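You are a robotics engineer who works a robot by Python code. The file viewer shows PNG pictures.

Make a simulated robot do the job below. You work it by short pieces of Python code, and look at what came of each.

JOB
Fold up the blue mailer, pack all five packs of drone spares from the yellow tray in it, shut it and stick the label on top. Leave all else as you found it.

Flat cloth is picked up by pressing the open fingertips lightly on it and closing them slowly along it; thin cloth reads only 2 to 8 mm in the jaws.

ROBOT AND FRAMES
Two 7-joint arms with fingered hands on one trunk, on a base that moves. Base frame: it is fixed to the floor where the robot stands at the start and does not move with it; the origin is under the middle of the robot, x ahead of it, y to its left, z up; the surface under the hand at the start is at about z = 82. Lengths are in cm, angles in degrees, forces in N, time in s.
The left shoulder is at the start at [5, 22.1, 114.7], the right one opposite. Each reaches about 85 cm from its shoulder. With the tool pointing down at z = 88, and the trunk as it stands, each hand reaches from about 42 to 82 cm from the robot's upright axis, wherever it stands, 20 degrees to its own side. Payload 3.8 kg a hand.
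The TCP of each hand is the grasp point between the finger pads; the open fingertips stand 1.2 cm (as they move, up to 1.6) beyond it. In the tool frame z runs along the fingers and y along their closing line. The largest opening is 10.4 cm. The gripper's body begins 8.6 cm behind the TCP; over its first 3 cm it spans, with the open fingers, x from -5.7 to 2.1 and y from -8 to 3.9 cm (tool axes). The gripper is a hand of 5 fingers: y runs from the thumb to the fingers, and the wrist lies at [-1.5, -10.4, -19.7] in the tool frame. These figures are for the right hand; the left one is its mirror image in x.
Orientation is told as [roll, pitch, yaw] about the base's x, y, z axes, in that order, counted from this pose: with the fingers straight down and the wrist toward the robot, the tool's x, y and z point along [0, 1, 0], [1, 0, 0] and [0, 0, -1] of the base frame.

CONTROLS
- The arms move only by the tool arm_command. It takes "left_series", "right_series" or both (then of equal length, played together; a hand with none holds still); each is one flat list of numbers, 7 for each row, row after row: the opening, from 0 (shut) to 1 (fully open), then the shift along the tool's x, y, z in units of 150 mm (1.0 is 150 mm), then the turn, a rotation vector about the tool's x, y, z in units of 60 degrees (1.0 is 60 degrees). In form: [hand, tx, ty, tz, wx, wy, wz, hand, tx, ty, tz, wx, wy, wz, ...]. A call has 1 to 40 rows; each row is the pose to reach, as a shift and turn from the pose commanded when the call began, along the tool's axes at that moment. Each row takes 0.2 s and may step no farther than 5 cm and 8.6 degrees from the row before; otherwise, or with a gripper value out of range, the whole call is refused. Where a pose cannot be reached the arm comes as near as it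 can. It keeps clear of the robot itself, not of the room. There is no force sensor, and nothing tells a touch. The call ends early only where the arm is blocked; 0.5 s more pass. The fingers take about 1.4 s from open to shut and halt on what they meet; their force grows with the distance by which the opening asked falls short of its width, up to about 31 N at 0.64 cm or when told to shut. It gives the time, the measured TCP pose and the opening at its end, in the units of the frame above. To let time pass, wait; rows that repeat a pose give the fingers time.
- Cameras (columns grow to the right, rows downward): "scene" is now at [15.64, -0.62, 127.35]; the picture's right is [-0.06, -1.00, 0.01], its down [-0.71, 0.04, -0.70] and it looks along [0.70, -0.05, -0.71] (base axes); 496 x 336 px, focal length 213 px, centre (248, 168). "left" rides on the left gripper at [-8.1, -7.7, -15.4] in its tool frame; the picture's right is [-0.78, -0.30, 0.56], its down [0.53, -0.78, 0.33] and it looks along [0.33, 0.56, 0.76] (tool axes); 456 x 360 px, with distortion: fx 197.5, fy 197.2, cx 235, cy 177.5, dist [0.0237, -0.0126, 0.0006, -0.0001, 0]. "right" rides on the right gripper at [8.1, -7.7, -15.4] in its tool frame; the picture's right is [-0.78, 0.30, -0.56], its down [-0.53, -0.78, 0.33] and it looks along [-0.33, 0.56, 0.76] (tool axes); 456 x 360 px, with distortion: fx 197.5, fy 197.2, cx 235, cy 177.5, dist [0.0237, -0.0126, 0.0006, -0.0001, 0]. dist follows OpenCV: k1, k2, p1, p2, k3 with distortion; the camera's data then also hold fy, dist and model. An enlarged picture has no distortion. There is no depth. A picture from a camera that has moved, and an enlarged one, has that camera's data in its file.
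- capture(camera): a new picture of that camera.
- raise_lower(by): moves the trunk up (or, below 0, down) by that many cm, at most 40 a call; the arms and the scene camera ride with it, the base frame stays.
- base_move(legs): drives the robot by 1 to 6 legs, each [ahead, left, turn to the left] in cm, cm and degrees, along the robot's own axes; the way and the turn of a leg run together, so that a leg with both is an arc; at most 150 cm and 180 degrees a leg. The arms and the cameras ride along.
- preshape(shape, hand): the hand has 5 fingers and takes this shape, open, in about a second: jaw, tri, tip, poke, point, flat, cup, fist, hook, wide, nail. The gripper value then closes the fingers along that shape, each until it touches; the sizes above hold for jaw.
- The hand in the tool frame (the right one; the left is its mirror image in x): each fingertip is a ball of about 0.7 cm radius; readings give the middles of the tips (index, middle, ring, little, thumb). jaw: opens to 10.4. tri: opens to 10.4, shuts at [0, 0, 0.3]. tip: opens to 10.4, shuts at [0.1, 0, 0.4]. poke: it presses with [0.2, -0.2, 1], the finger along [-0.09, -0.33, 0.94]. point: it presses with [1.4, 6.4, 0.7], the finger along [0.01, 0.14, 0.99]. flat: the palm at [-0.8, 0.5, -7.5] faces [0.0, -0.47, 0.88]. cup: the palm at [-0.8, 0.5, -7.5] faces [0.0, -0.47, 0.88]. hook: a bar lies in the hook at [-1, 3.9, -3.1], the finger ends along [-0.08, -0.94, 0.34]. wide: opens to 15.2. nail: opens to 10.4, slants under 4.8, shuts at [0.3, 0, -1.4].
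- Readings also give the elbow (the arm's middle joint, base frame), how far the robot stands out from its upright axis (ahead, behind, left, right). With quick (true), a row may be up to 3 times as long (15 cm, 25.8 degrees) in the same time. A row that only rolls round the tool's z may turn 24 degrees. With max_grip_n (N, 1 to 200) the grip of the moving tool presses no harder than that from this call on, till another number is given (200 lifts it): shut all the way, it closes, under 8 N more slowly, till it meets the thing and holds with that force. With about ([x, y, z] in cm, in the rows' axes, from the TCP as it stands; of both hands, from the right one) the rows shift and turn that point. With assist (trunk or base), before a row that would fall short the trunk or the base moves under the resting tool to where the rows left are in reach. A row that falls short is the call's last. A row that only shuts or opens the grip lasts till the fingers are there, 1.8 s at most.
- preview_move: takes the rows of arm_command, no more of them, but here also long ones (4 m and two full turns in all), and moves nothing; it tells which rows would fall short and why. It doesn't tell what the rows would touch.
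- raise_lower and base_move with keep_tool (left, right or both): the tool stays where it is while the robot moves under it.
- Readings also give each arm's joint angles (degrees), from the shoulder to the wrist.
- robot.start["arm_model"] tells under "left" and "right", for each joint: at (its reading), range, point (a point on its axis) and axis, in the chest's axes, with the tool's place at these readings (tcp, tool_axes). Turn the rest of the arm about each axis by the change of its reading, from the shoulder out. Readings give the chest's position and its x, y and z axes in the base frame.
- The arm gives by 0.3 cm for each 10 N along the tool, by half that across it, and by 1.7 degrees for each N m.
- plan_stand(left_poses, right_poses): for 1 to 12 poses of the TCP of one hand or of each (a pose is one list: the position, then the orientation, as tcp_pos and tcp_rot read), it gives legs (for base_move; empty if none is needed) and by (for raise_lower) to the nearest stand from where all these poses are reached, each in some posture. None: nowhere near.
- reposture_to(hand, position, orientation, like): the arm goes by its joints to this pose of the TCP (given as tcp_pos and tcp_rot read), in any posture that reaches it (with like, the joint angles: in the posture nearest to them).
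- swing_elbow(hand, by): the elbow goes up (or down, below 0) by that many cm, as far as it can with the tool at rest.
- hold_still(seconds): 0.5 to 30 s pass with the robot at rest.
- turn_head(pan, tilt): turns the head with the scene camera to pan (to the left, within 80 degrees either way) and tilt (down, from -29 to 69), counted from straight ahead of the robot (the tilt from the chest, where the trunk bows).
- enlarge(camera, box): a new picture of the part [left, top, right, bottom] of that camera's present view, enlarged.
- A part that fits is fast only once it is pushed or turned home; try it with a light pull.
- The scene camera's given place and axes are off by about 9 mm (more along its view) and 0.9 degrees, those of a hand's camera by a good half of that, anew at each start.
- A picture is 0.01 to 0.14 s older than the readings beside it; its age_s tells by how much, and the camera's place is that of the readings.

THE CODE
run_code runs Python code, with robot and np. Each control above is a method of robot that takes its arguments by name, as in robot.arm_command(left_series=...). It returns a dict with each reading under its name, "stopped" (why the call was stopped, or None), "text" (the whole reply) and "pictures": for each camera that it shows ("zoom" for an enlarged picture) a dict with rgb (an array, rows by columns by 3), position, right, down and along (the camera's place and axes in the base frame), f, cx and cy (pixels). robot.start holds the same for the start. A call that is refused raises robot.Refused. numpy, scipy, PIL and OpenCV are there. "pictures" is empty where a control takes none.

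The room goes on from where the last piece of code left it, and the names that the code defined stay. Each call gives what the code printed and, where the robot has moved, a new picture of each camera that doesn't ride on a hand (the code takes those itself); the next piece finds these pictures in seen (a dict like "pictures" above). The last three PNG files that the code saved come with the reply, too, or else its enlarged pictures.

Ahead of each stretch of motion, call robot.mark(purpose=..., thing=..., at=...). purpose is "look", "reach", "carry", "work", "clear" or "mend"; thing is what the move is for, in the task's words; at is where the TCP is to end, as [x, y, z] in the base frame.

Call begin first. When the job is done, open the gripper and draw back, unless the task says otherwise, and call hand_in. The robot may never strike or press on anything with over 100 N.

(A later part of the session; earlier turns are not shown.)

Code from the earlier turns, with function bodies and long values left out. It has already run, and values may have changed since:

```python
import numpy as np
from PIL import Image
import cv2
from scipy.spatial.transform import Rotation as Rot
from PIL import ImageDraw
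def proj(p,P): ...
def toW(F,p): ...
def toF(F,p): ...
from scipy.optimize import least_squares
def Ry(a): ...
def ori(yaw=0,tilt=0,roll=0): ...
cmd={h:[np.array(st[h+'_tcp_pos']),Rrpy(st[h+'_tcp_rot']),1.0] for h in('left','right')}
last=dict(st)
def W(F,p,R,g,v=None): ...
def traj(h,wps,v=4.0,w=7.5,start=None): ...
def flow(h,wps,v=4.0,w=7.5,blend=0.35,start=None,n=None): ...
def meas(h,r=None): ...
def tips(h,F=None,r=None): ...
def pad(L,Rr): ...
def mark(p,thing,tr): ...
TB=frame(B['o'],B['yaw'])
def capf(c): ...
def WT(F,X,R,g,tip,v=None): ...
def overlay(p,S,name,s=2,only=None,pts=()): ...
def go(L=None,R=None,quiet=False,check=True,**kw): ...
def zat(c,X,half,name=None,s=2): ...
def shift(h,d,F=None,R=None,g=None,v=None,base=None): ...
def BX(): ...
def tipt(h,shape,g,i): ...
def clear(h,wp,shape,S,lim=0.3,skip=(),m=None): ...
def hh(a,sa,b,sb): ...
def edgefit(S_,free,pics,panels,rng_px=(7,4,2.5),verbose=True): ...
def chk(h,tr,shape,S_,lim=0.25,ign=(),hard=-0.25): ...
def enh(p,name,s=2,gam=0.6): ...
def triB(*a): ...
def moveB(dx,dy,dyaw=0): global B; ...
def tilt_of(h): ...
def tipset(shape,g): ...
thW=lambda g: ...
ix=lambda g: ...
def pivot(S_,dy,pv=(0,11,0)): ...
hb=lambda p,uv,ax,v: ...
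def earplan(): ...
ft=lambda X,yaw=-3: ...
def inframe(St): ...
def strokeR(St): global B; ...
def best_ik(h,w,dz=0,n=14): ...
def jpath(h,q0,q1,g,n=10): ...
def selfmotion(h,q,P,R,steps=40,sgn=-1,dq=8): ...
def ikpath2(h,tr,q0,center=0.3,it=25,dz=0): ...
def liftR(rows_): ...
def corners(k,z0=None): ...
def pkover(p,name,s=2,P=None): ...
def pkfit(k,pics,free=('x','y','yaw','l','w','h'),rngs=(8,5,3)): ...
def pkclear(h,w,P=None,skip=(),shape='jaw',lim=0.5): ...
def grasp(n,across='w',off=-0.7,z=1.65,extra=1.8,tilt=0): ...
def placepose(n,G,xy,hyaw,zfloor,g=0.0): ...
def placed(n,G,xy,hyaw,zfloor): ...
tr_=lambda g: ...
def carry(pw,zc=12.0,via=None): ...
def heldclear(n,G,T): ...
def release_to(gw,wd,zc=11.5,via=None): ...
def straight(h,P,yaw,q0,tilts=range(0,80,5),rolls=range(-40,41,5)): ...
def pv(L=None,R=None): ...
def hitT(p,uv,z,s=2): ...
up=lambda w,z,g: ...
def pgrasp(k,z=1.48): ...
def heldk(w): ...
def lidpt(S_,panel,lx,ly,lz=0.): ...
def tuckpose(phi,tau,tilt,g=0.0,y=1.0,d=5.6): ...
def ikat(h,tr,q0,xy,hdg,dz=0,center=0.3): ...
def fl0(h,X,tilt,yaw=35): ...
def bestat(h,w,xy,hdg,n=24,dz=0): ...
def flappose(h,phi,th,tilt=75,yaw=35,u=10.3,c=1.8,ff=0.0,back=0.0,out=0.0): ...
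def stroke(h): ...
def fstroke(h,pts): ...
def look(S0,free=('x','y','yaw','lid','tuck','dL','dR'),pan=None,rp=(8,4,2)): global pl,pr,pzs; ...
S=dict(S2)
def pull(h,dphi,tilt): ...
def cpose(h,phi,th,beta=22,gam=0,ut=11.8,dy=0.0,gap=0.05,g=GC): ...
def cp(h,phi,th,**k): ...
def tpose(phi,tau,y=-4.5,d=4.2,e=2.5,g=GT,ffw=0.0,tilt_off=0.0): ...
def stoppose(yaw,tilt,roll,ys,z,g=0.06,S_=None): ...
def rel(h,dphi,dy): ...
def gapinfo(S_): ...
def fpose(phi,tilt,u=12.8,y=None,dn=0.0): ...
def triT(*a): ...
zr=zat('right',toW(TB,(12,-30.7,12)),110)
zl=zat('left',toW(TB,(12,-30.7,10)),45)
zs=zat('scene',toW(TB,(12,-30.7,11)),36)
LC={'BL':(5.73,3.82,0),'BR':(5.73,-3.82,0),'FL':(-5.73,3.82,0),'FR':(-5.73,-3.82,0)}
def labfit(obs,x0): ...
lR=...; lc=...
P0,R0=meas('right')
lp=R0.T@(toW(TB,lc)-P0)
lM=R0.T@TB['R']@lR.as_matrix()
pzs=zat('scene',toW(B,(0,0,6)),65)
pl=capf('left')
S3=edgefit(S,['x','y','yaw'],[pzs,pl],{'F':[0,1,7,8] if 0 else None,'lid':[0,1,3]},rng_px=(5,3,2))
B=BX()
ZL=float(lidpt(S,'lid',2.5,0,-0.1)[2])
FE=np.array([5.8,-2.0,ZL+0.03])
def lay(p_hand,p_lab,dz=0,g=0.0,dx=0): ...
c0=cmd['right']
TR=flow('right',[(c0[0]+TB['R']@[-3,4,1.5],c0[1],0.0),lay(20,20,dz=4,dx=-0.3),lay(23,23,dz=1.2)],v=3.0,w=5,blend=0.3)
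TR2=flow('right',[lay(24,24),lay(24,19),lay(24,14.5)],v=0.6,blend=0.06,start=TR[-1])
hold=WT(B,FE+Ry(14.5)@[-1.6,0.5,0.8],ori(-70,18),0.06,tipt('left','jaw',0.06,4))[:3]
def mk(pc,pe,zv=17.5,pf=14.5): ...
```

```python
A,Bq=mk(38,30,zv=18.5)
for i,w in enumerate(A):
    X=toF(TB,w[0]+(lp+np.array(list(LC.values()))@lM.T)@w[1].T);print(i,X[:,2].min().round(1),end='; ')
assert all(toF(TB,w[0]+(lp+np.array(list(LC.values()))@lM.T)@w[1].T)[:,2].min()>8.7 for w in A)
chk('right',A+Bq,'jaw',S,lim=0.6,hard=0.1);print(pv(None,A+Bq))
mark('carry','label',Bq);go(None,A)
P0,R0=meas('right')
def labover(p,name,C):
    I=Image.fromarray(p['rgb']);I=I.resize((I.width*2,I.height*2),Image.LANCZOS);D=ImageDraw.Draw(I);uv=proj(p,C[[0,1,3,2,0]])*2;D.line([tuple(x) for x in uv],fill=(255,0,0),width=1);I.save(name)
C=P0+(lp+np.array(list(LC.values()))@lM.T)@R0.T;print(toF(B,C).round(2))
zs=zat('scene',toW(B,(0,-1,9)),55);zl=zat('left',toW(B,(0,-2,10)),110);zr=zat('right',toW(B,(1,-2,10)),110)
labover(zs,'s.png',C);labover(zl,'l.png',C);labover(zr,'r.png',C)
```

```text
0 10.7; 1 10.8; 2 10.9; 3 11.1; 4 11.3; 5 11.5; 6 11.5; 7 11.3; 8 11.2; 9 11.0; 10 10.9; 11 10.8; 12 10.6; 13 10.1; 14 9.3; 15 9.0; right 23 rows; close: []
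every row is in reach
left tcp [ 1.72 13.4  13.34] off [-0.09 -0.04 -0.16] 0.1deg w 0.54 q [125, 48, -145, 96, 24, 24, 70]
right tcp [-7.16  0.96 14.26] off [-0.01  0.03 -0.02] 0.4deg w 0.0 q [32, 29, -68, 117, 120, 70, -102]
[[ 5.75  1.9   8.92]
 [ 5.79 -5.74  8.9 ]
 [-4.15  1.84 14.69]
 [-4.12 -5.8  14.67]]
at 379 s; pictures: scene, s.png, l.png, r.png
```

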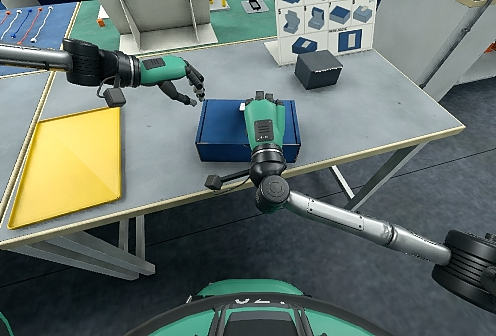

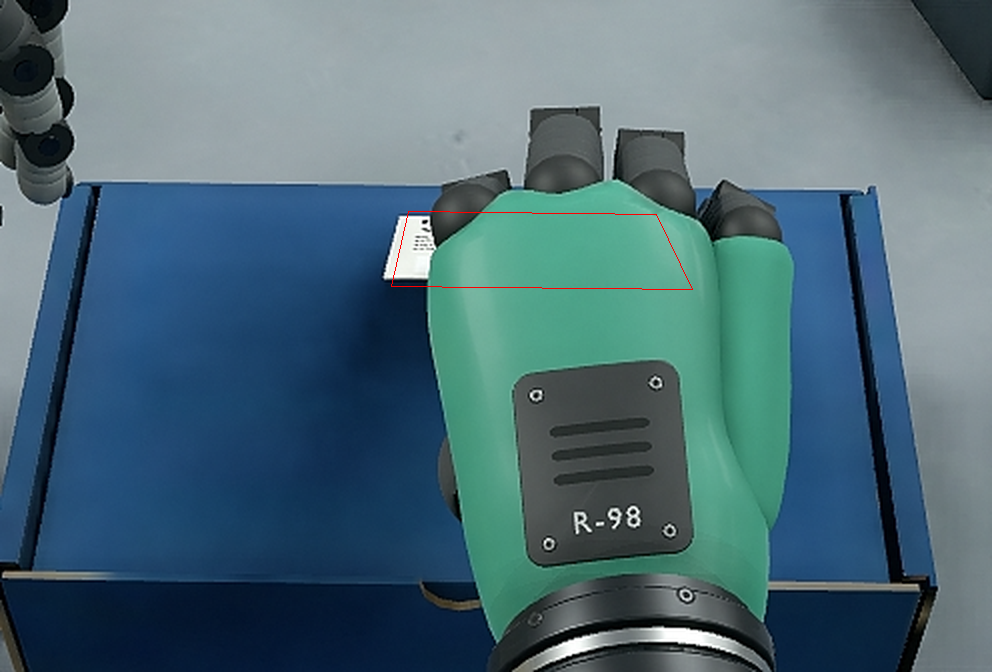

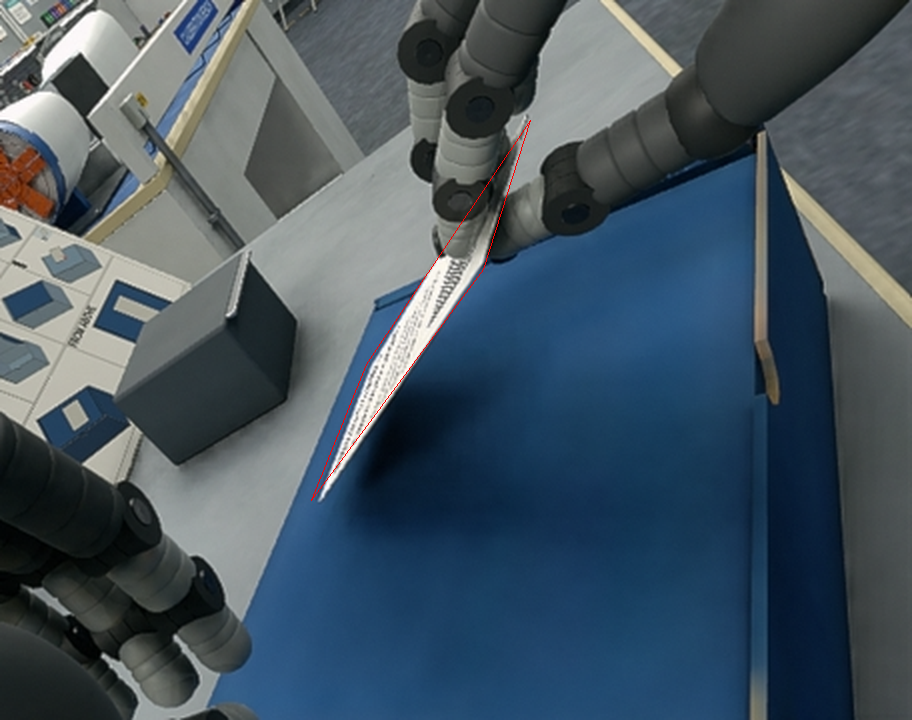

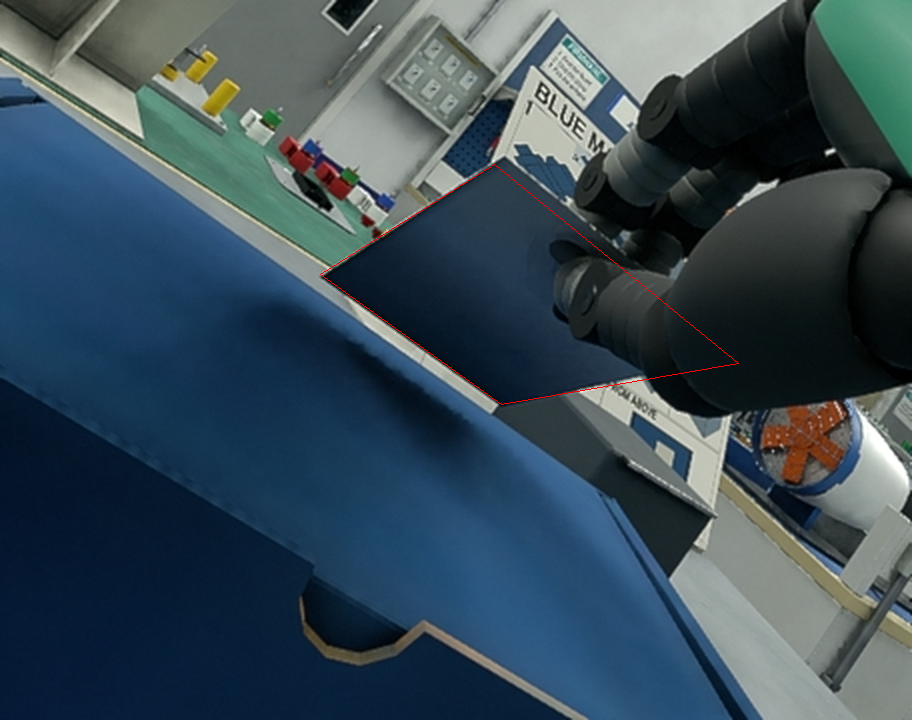

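```python
FE=np.array([5.8,-2.12,ZL+0.03])
Bq=flow('right',[lay(30,30),lay(30,22),lay(30,14.5)],v=0.6,blend=0.06)
hold=WT(B,FE+Ry(14.5)@[-1.6,0.3,0.8],ori(-70,18),0.06,tipt('left','jaw',0.06,4))[:3]
TL=flow('left',[(hold[0]+B['R']@[0,4,3.2],hold[1],0.06),(hold[0]+[0,0,0.9],hold[1],0.06)],v=2.2,blend=0.2,n=len(Bq)+1)
print(len(TL),len(Bq),min(hh(a,'jaw',b,'jaw') for a,b in zip(TL,Bq+Bq[-1:])))
go(TL,Bq)
P0,R0=meas('right');C=toW(B,FE+(np.array(list(LC.values()))-[5.73,0,0])@Ry(14.5).T)
zs=zat('scene',toW(B,(0,-1,9)),55);zl=zat('left',toW(B,(0,-2,9)),150);zr=zat('right',toW(B,(1,-2,9)),110)
labover(zs,'s.png',C);labover(zl,'l.png',C);labover(zr,'r.png',C);print(tips('left',B)[4].round(2),tips('right',B).round(2))
```

```text
10 8 (6.0, 'thumb1', 'indexT')
left tcp [ 0.21 -2.49 10.62] off [-0.09  0.05 -0.05] 0.3deg w 0.54 q [111, 22, -132, 76, 7, 25, 93]
right tcp [-8.07  1.01 10.73] off [ 0.12 -0.13  0.03] 0.5deg w 0.0 q [30, 30, -71, 114, 115, 70, -97]
[ 4.36 -1.85  9.97] [[-3.77 -1.18 11.03]
 [-3.72 -2.87 11.12]
 [-4.12 -4.56 11.31]
 [-4.98 -6.09 12.02]
 [-4.36 -1.97 10.13]]
at 381 s; pictures: scene, s.png, l.png, r.png
```

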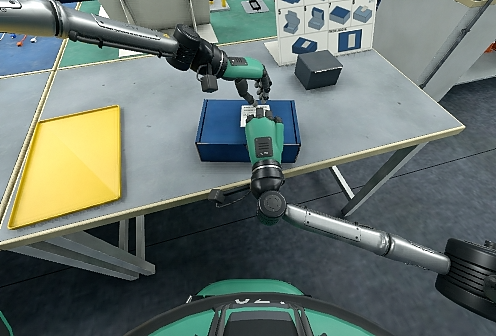

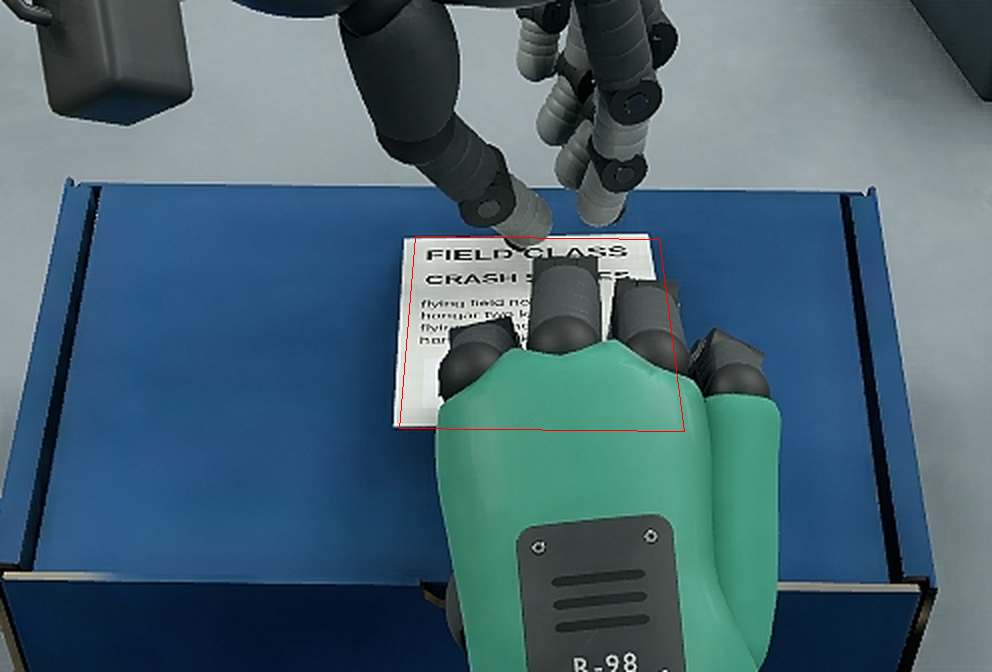

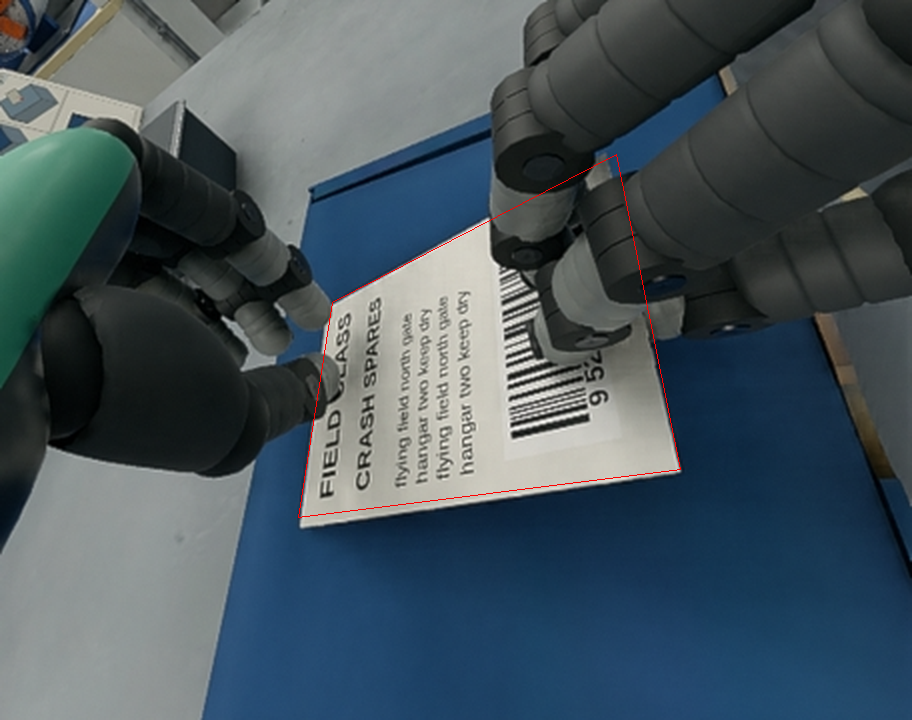

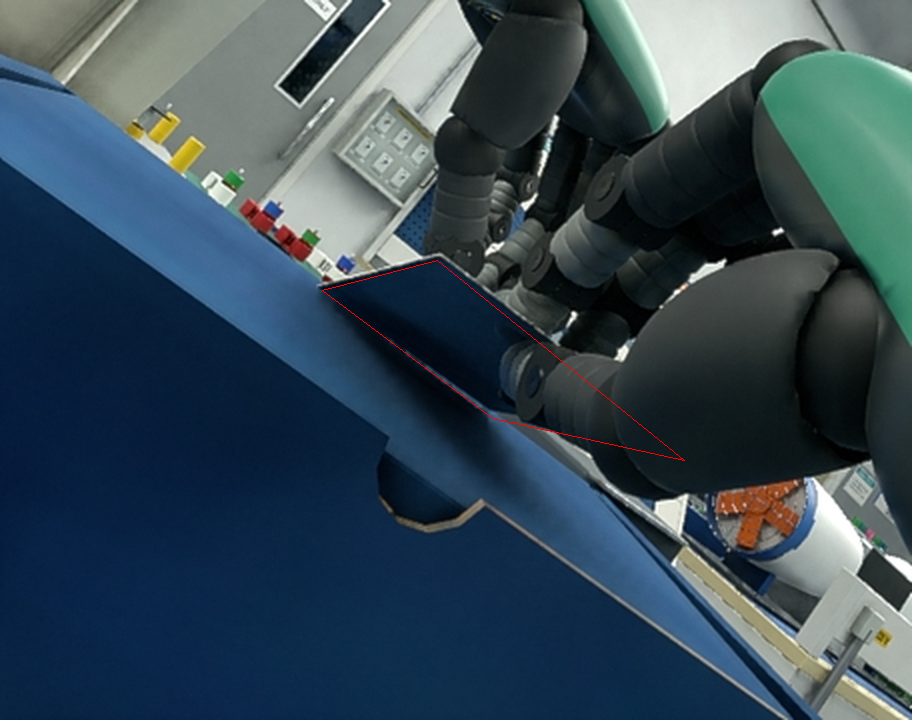

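```python
TL=traj('left',[shift('left',(0,-0.1,-0.95),B)],v=0.35)
mark('work','label',TL);go(TL);print(tips('left',B)[4].round(2),tips('right',B)[4].round(2))
zl=zat('left',toW(B,(3,-2,8.5)),70);enh(zl,'l.png',gam=0.8)
```

```text
left tcp [ 0.25 -2.39  9.94] off [-0.02  0.24  0.22] 0.1deg w 0.58 q [110, 21, -132, 76, 7, 25, 92]
right tcp [-8.27  1.07 10.78] off [-0.08 -0.06  0.08] 0.2deg w 0.01 q [30, 30, -71, 114, 115, 70, -97]
[ 4.44 -1.88  9.32] [-4.55 -1.83 10.14]
at 382 s; pictures: scene, l.png
```

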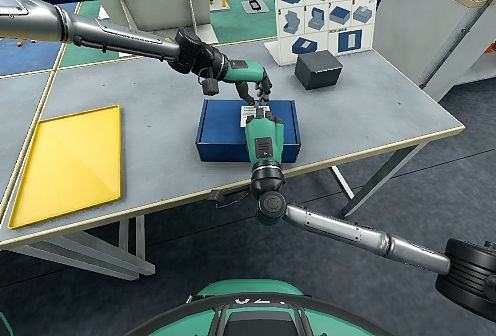

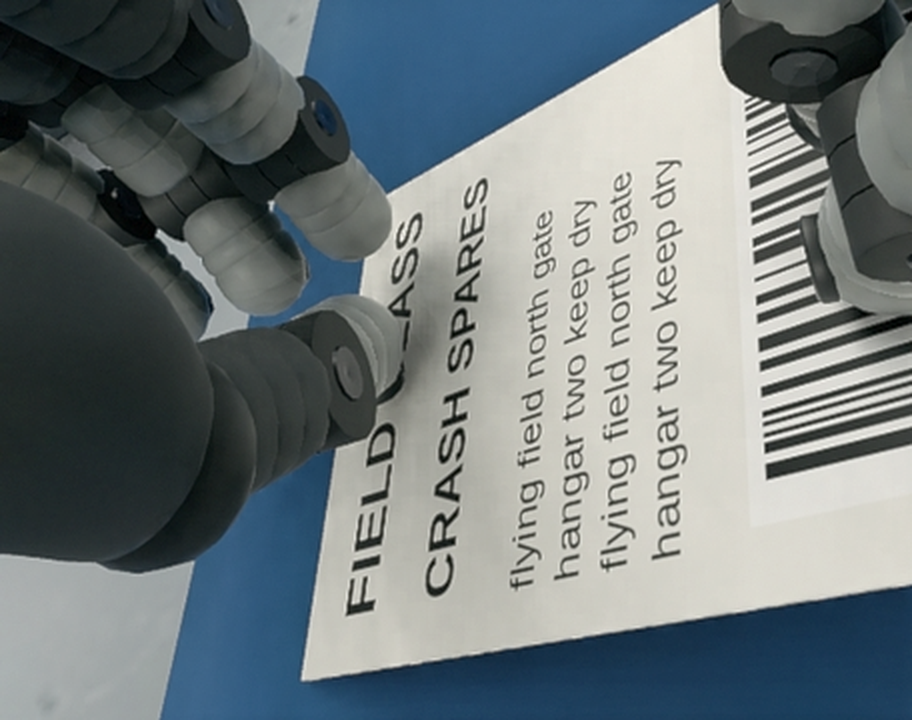

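```python
c0=cmd['right'];g2=0.09
T0=[(c0[0]+[0,0,0.15],c0[1],g2)]*2
TR=T0+flow('right',[shift('right',(-1.8,0,0.25),B,g=g2),shift('right',(-4.5,-0.5,1.2),B,g=g2)],v=0.7,blend=0.05,start=T0[-1])
chk('right',TR,'jaw',S,lim=0.5,hard=0.05)
l0=cmd['left'];dz=np.interp(np.arange(len(TR)),[0,3,6,len(TR)],[0,0.05,0.38,0.38])
TL=[(l0[0]-[0,0,d],l0[1],l0[2]) for d in dz];print(len(TR))
mark('clear','label',TR);go(TL,TR);print(tips('left',B)[4].round(2),tips('right',B)[4].round(2))
C=toW(B,FE+(np.array(list(LC.values()))-[5.73,0,0]))
zs=zat('scene',toW(B,(0,-1,9)),55);zl=zat('left',toW(B,(0,-2,9)),150);zr=zat('right',toW(B,(0,-2,8)),90)
labover(zs,'s.png',C);labover(zl,'l.png',C);enh(zr,'r.png',gam=0.7)
```

```text
right 11 rows; close: []
11
left tcp [ 0.01 -2.5   9.56] off [-0.26  0.13  0.22] 0.2deg w 0.67 q [109, 21, -132, 75, 7, 25, 92]
right tcp [-12.65   1.95  11.98] off [-0.01 -0.05  0.08] 0.3deg w 0.76 q [26, 32, -73, 122, 112, 74, -100]
[ 4.19 -1.87  8.95] [-9.27 -2.46 10.79]
at 385 s; pictures: scene, s.png, l.png, r.png
```

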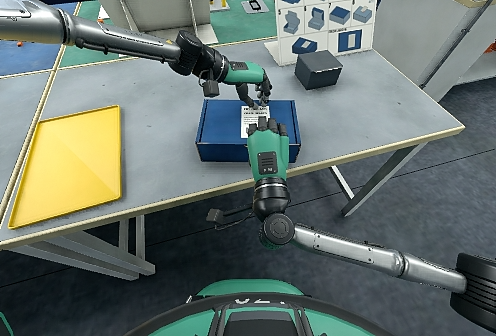

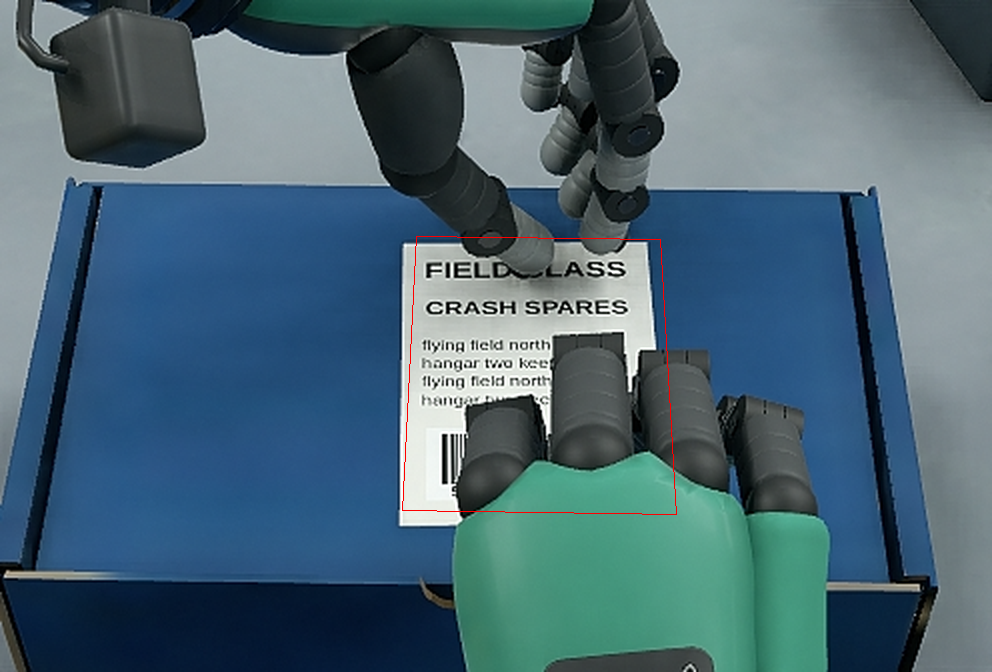

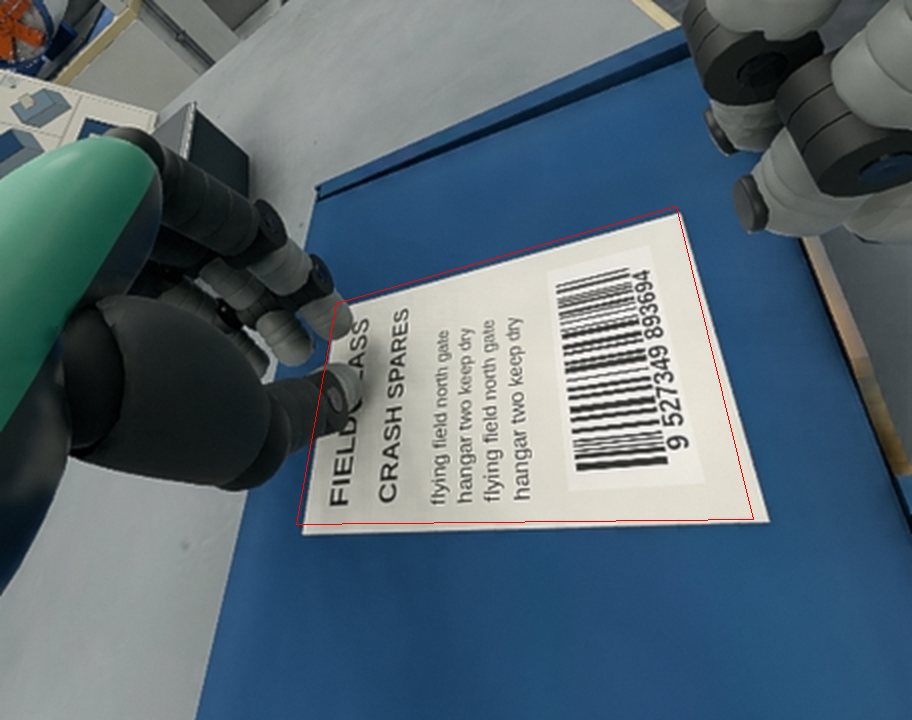

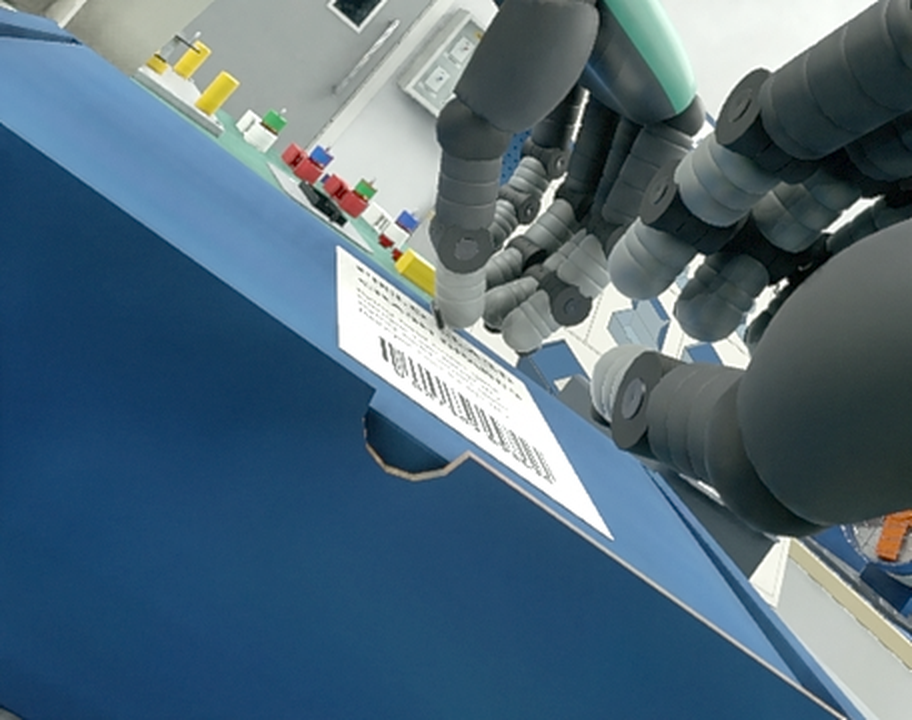

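```python
tL=tipt('left','jaw',0.06,4)
def thumbat(x,y,z,R=None): return WT(B,(x,y,z),ori(-70,18) if R is None else R,0.06,tL)[:3]
print(toF(B,cmd['left'][0]+cmd['left'][1]@tL).round(2))
TL=flow('left',[thumbat(4.2,-1.95,9.6),thumbat(0,-1.95,9.7),thumbat(-0.2,-1.95,9.0)],v=1.2,blend=0.03)
TL+=traj('left',[thumbat(-0.2,-1.95,8.3)],v=0.25,start=TL[-1]);TL+=[TL[-1]]*2
rw=W(B,(-6,-24,17),ori(10,50),0.5)[:3]
TR=flow('right',[shift('right',(-0.5,-4,3),B,g=0.15),rw],v=3,w=6,blend=0.3)
chk('right',TR,'jaw',S,lim=0.8,hard=0.2);(a_,b_),n_=pad(TL,TR);print(n_,min(hh(a,'jaw',b,'jaw') for a,b in zip(a_,b_)))
print(pv(a_,b_))
mark('work','label',TL);go(TL,TR);print(tips('left',B)[4].round(2))
zs=zat('scene',toW(B,(0,-1,8)),55);zl=zat('left',toW(B,(0,-2,9)),150)
labover(zs,'s.png',C);labover(zl,'l.png',C)
```

```text
[ 4.45 -1.92  8.72]
right 10 rows; close: []
12 (7.7, 'cam', 'index1')
every row is in reach
left tcp [-4.37 -1.23  9.46] off [-0.19  0.03  0.54] 0.2deg w 0.51 q [112, 27, -132, 89, 6, 17, 91]
right tcp [-16.26 -19.79  16.91] off [ 0.09 -0.18 -0.09] 0.2deg w 4.96 q [25, 90, -53, 139, 138, 48, -64]
[-0.33 -2.07  8.87]
at 388 s; pictures: scene, s.png, l.png
```

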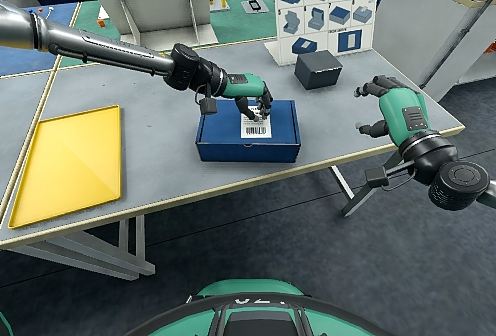

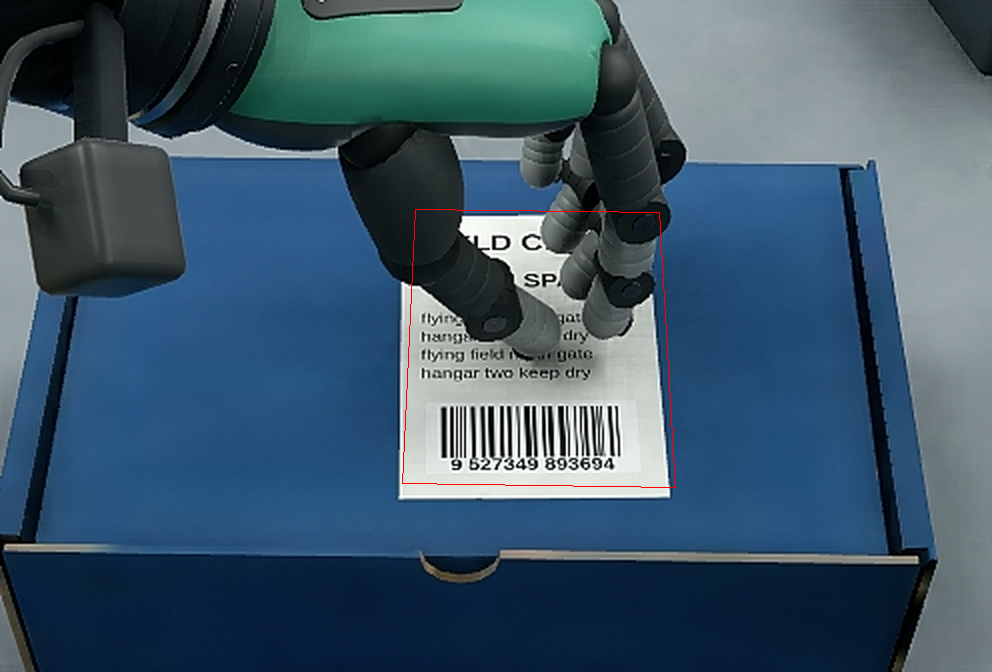

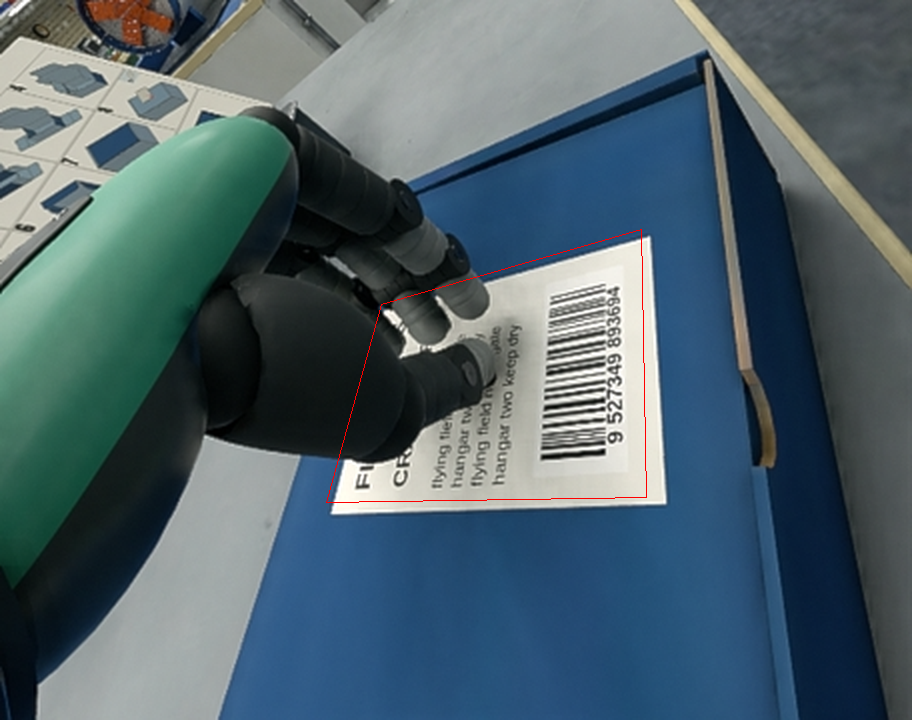

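```python
zs0=zs
TL=flow('left',[thumbat(-1.3,-1.95,8.42)],v=0.45,blend=0.03)
go(TL);print(tips('left',B)[4].round(2))
zs=zat('scene',toW(B,(0,-1,8)),55);zl=zat('left',toW(B,(0,-2,9)),150)
labover(zs,'s.png',C);labover(zl,'l.png',C)
def moved(a,b,box):
    x0,y0,x1,y1=[v//2 for v in box];A_=cv2.cvtColor(a['rgb'],cv2.COLOR_RGB2GRAY)[y0:y1,x0:x1].astype(np.float32);B_=cv2.cvtColor(b['rgb'],cv2.COLOR_RGB2GRAY)[y0:y1,x0:x1].astype(np.float32)
    return np.round(cv2.phaseCorrelate(A_,B_,cv2.createHanningWindow(A_.shape[::-1],cv2.CV_32F))[0],2)
print('label',moved(zs0,zs,(380,430,700,520)),'box',moved(zs0,zs,(380,530,540,610)),'px (16 px = 1 cm)')
```

```text
left tcp [-5.31 -0.87  9.44] off [-0.08  0.07  0.4 ] 0.2deg w 0.78 q [113, 28, -132, 92, 6, 15, 90]
right tcp [-16.19 -19.67  16.83] off [ 0.16 -0.06 -0.17] 0.3deg w 4.96 q [25, 90, -53, 139, 138, 48, -64]
[-1.27 -1.85  8.95]
label [-0.65  0.85] box [-0.16  0.59] px (16 px = 1 cm)
at 389 s; pictures: scene, s.png, l.png
```

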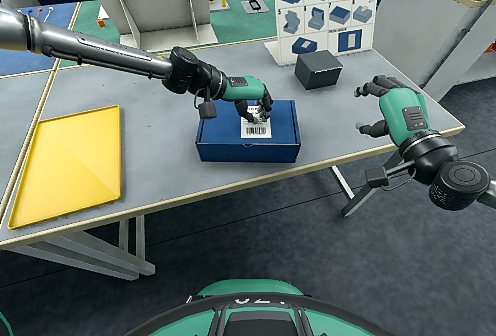

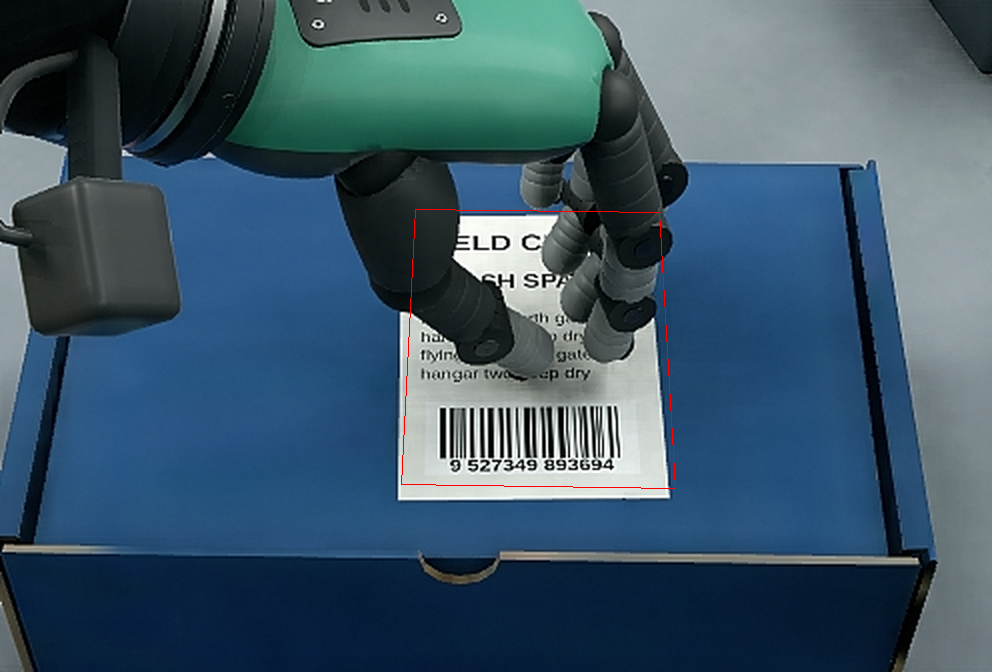

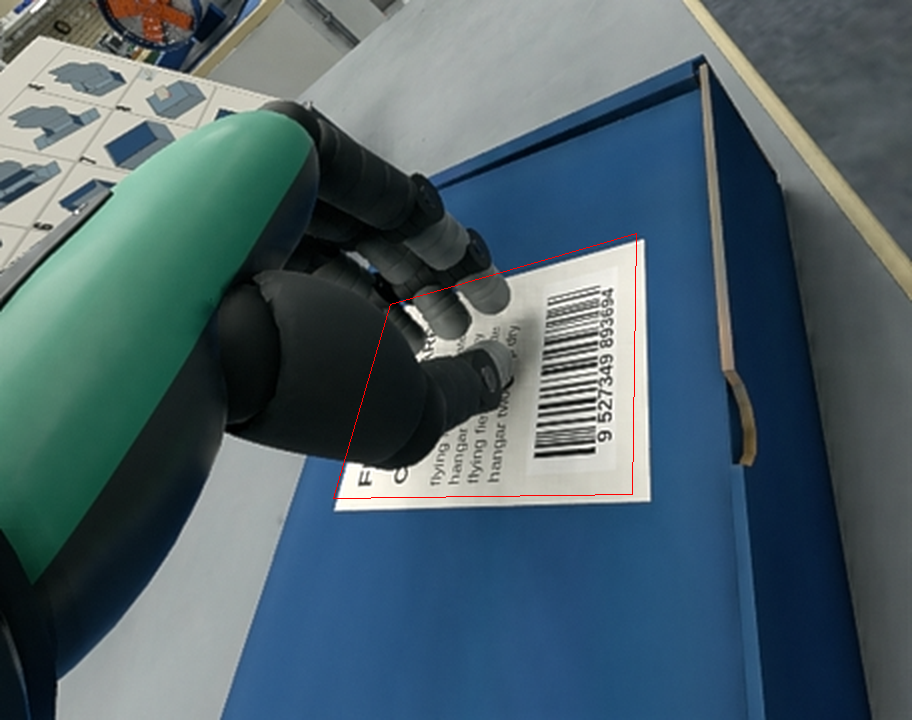

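```python
TL=flow('left',[thumbat(-5.0,-3.2,8.42),thumbat(-5.0,-0.4,8.42),thumbat(4.6,-0.6,8.5)],v=1.3,blend=0.08)
T2=flow('left',[thumbat(4.6,0.2,11),W(B,(2,14,16),ori(-60,25),0.3)[:3],W(B,(0,22,17),ori(-55,28),0.5)[:3]],v=3,blend=0.2,start=TL[-1])
print(len(TL),len(T2),pv(TL+T2))
mark('work','label',TL);go(TL,quiet=True)
mark('clear','label',T2);go(T2)
zs=zat('scene',toW(B,(0,-1,6)),58);labover(zs,'s.png',C)
zl=zat('left',toW(B,(0,0,6)),130);enh(zl,'l.png',gam=0.7);zr=zat('right',toW(B,(0,-3,6)),130);enh(zr,'r.png',gam=0.7)
```

```text
14 11 every row is in reach
left tcp [ 2.95 22.66 17.02] off [-0.18  0.17  0.02] 0.3deg w 5.06 q [127, 71, -134, 100, -15, 31, 100]
right tcp [-16.1  -19.69  17.  ] off [ 0.25 -0.08  0.  ] 0.3deg w 4.98 q [27, 93, -51, 142, 141, 48, -64]
at 395 s; pictures: scene, s.png, l.png, r.png
```

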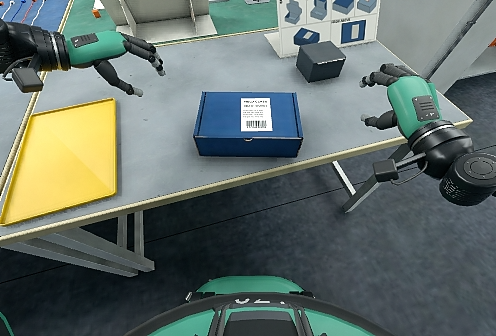

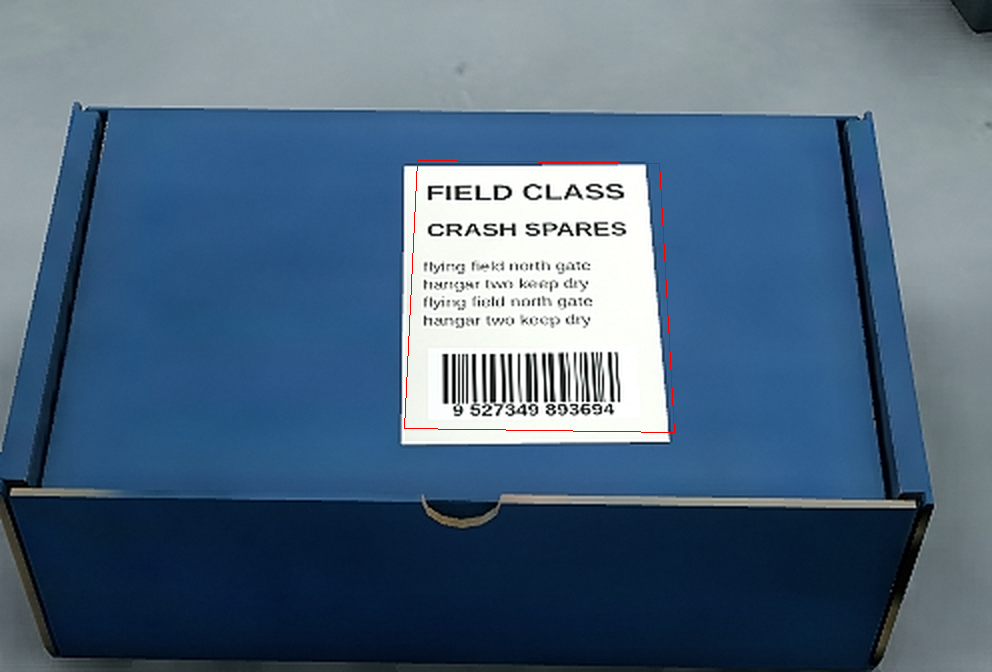

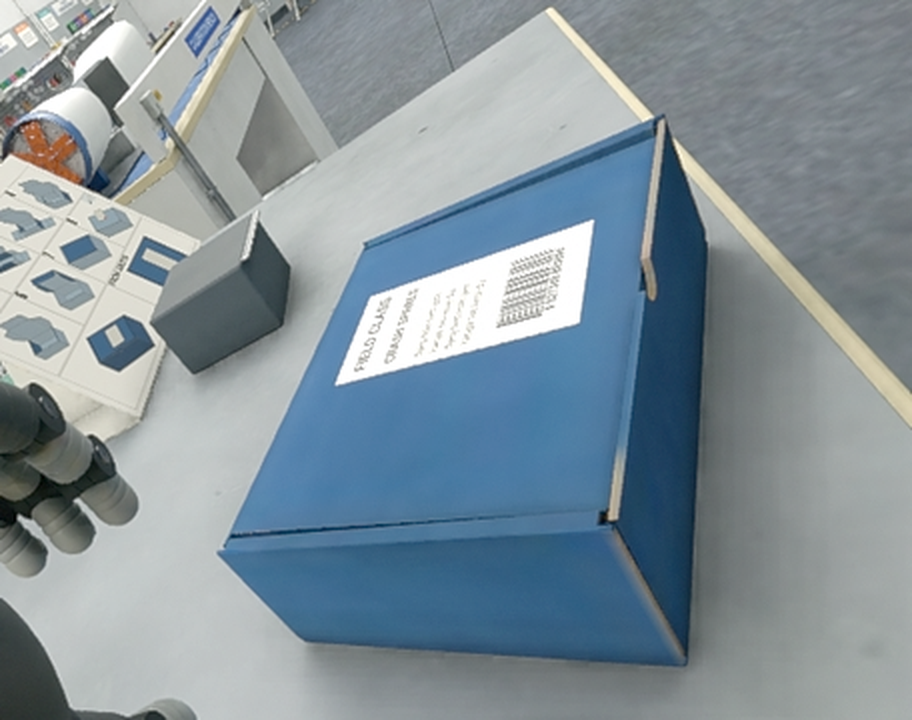

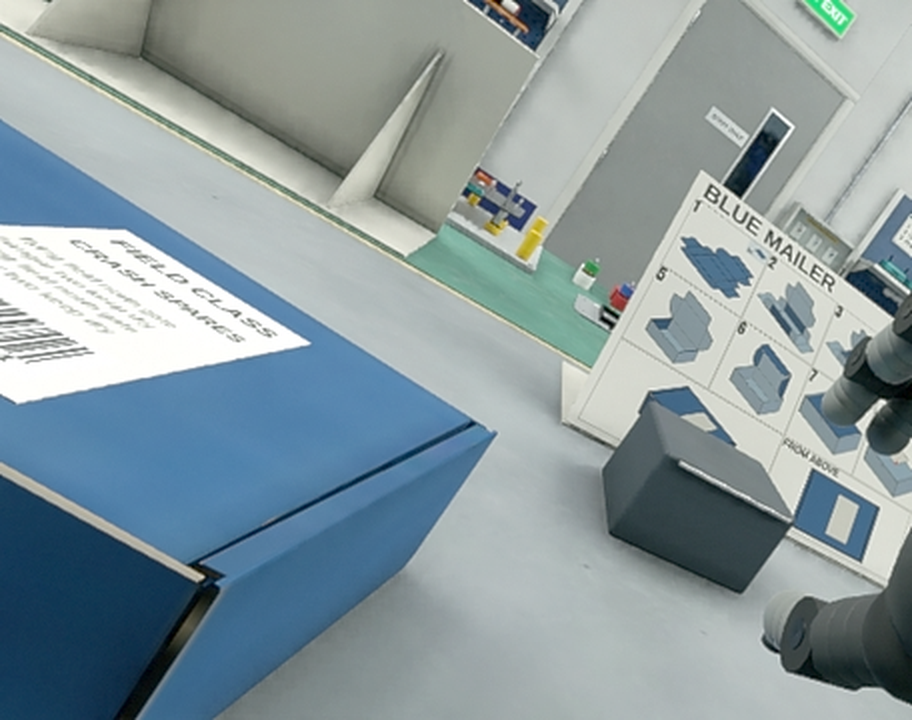

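```python
GP=0.72;tR=tipt('right','jaw',GP,1)
def pads(x,z): return WT(B,(x,-3.6,z),ori(0,45),GP,tR)[:3]
TR=flow('right',[pads(-5.5,15.5),pads(-4.7,9.2)],v=3.2,w=6,blend=0.3)
TR+=traj('right',[pads(-4.7,8.3)],v=0.3,start=TR[-1])
chk('right',TR,'jaw',S,lim=0.7,hard=-0.6)
print(pv(None,TR+[pads(-4.1,8.3)]))
mark('work','label',TR);go(None,TR);print(tips('right',B).round(2))
za=zat('scene',toW(B,(0,-1,6)),58);la=zat('left',toW(B,(0,-2,8)),90)
go(None,traj('right',[pads(-4.1,8.3)],v=0.2));print(tips('right',B).round(2))
zb=zat('scene',toW(B,(0,-1,6)),58);lb=zat('left',toW(B,(0,-2,8)),90)
labover(za,'a.png',C);labover(zb,'b.png',C);labover(lb,'l.png',C)
print('label',moved(za,zb,(390,150,520,300)),'box',moved(za,zb,(50,85,180,200)))
```

```text
right 14 rows; close: [(10, (0.6, 'middleT', 'lid-')), (11, (0.3, 'middleT', 'lid-')), (12, (0.0, 'middleT', 'lid-')), (13, (-0.3, 'middleT', 'lid-'))]
every row is in reach
left tcp [ 2.88 22.52 16.9 ] off [-0.25  0.02 -0.1 ] 0.3deg w 5.15 q [127, 71, -134, 100, -15, 31, 100]
right tcp [-11.84   1.52   5.48] off [ 0.11 -0.03  0.04] 0.4deg w 7.47 q [28, 30, -71, 121, 130, 79, -100]
[[ -4.45  -1.92   8.33]
 [ -4.52  -3.54   8.39]
 [ -4.72  -5.28   8.59]
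 [ -5.78  -6.69   9.54]
 [-11.03  -2.56   2.22]]
left tcp [ 2.87 22.53 16.91] off [-0.25  0.03 -0.09] 0.3deg w 5.15 q [127, 71, -134, 100, -15, 31, 100]
right tcp [-11.46   1.26   5.43] off [-0.08 -0.1  -0.01] 0.3deg w 7.47 q [28, 30, -71, 120, 130, 78, -99]
[[ -4.1   -2.13   8.3 ]
 [ -4.08  -3.67   8.34]
 [ -4.29  -5.42   8.54]
 [ -5.35  -6.82   9.5 ]
 [-10.59  -2.68   2.17]]
label [-0.05  0.49] box [-0.03 -0.02]
at 400 s; pictures: scene, a.png, b.png, l.png
```

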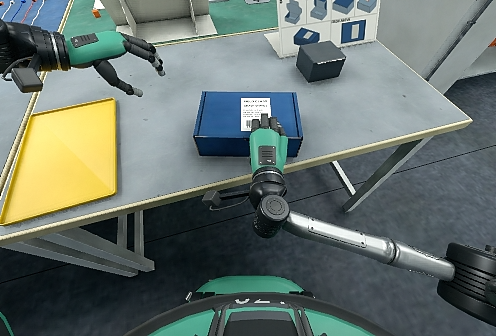

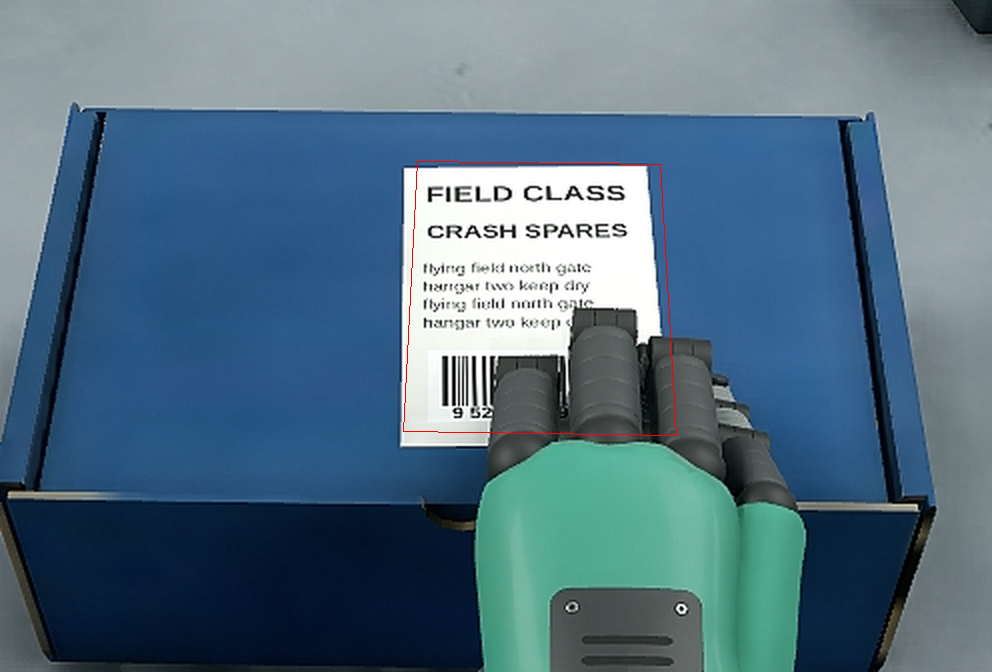

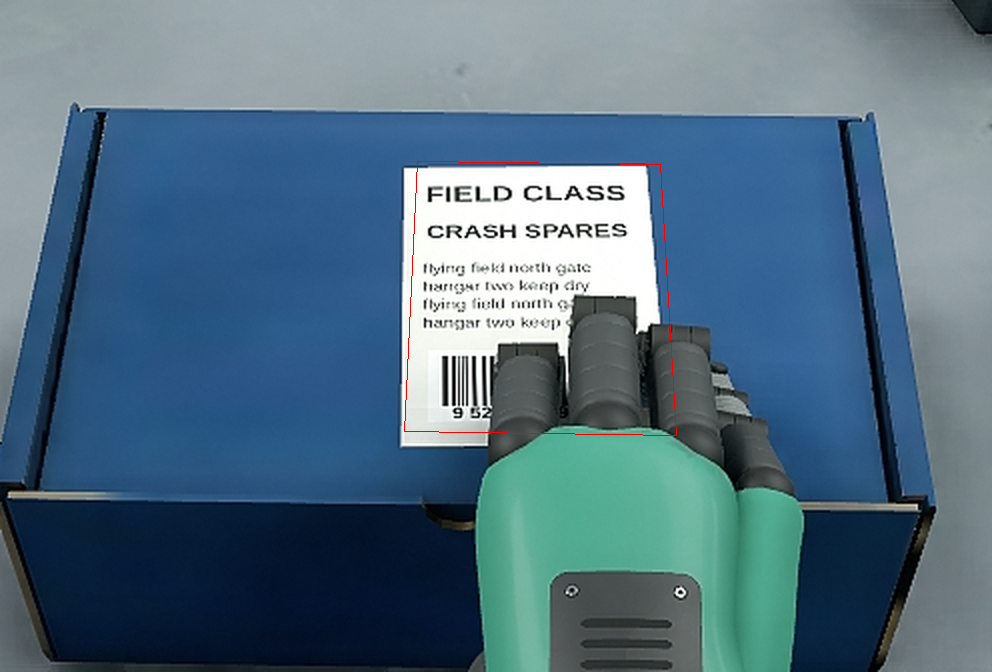

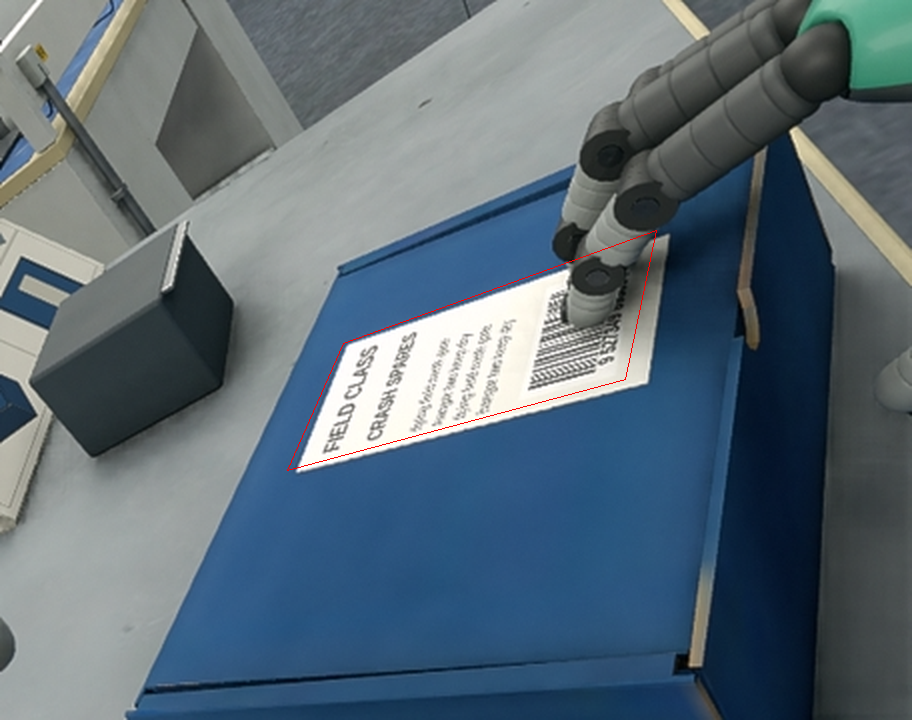

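```python
go(None,traj('right',[pads(-4.1,7.95)],v=0.2));print(tips('right',B)[:3].round(2))
za=zat('scene',toW(B,(0,-1,6)),58)
go(None,traj('right',[pads(-3.5,7.95)],v=0.2));print(tips('right',B)[:3].round(2))
zb=zat('scene',toW(B,(0,-1,6)),58);lb=zat('left',toW(B,(0,-2,8)),90)
labover(za,'a.png',C);labover(zb,'b.png',C);labover(lb,'l.png',C)
print('label',moved(za,zb,(390,150,520,300)),'box L',moved(za,zb,(50,85,180,200)),'box R',moved(za,zb,(800,90,910,200)))
```

```text
left tcp [ 2.84 22.53 16.93] off [-0.29  0.03 -0.07] 0.3deg w 5.15 q [127, 71, -134, 100, -15, 31, 100]
right tcp [-11.48   1.45   5.4 ] off [-0.1   0.08  0.31] 0.5deg w 7.63 q [28, 30, -71, 120, 130, 78, -99]
[[-4.22 -1.92  8.32]
 [-4.16 -3.5   8.32]
 [-4.36 -5.24  8.52]]
left tcp [ 2.81 22.55 16.93] off [-0.31  0.06 -0.07] 0.3deg w 5.15 q [127, 71, -134, 100, -15, 31, 100]
right tcp [-10.79   1.24   5.42] off [0.01 0.05 0.33] 0.6deg w 7.48 q [29, 30, -71, 119, 130, 77, -99]
[[-3.57 -1.89  8.35]
 [-3.63 -3.59  8.34]
 [-3.67 -5.24  8.57]]
label [0.16 0.38] box L [ 0.05 -0.04] box R [ 0.45 -0.16]
at 402 s; pictures: scene, a.png, b.png, l.png
```

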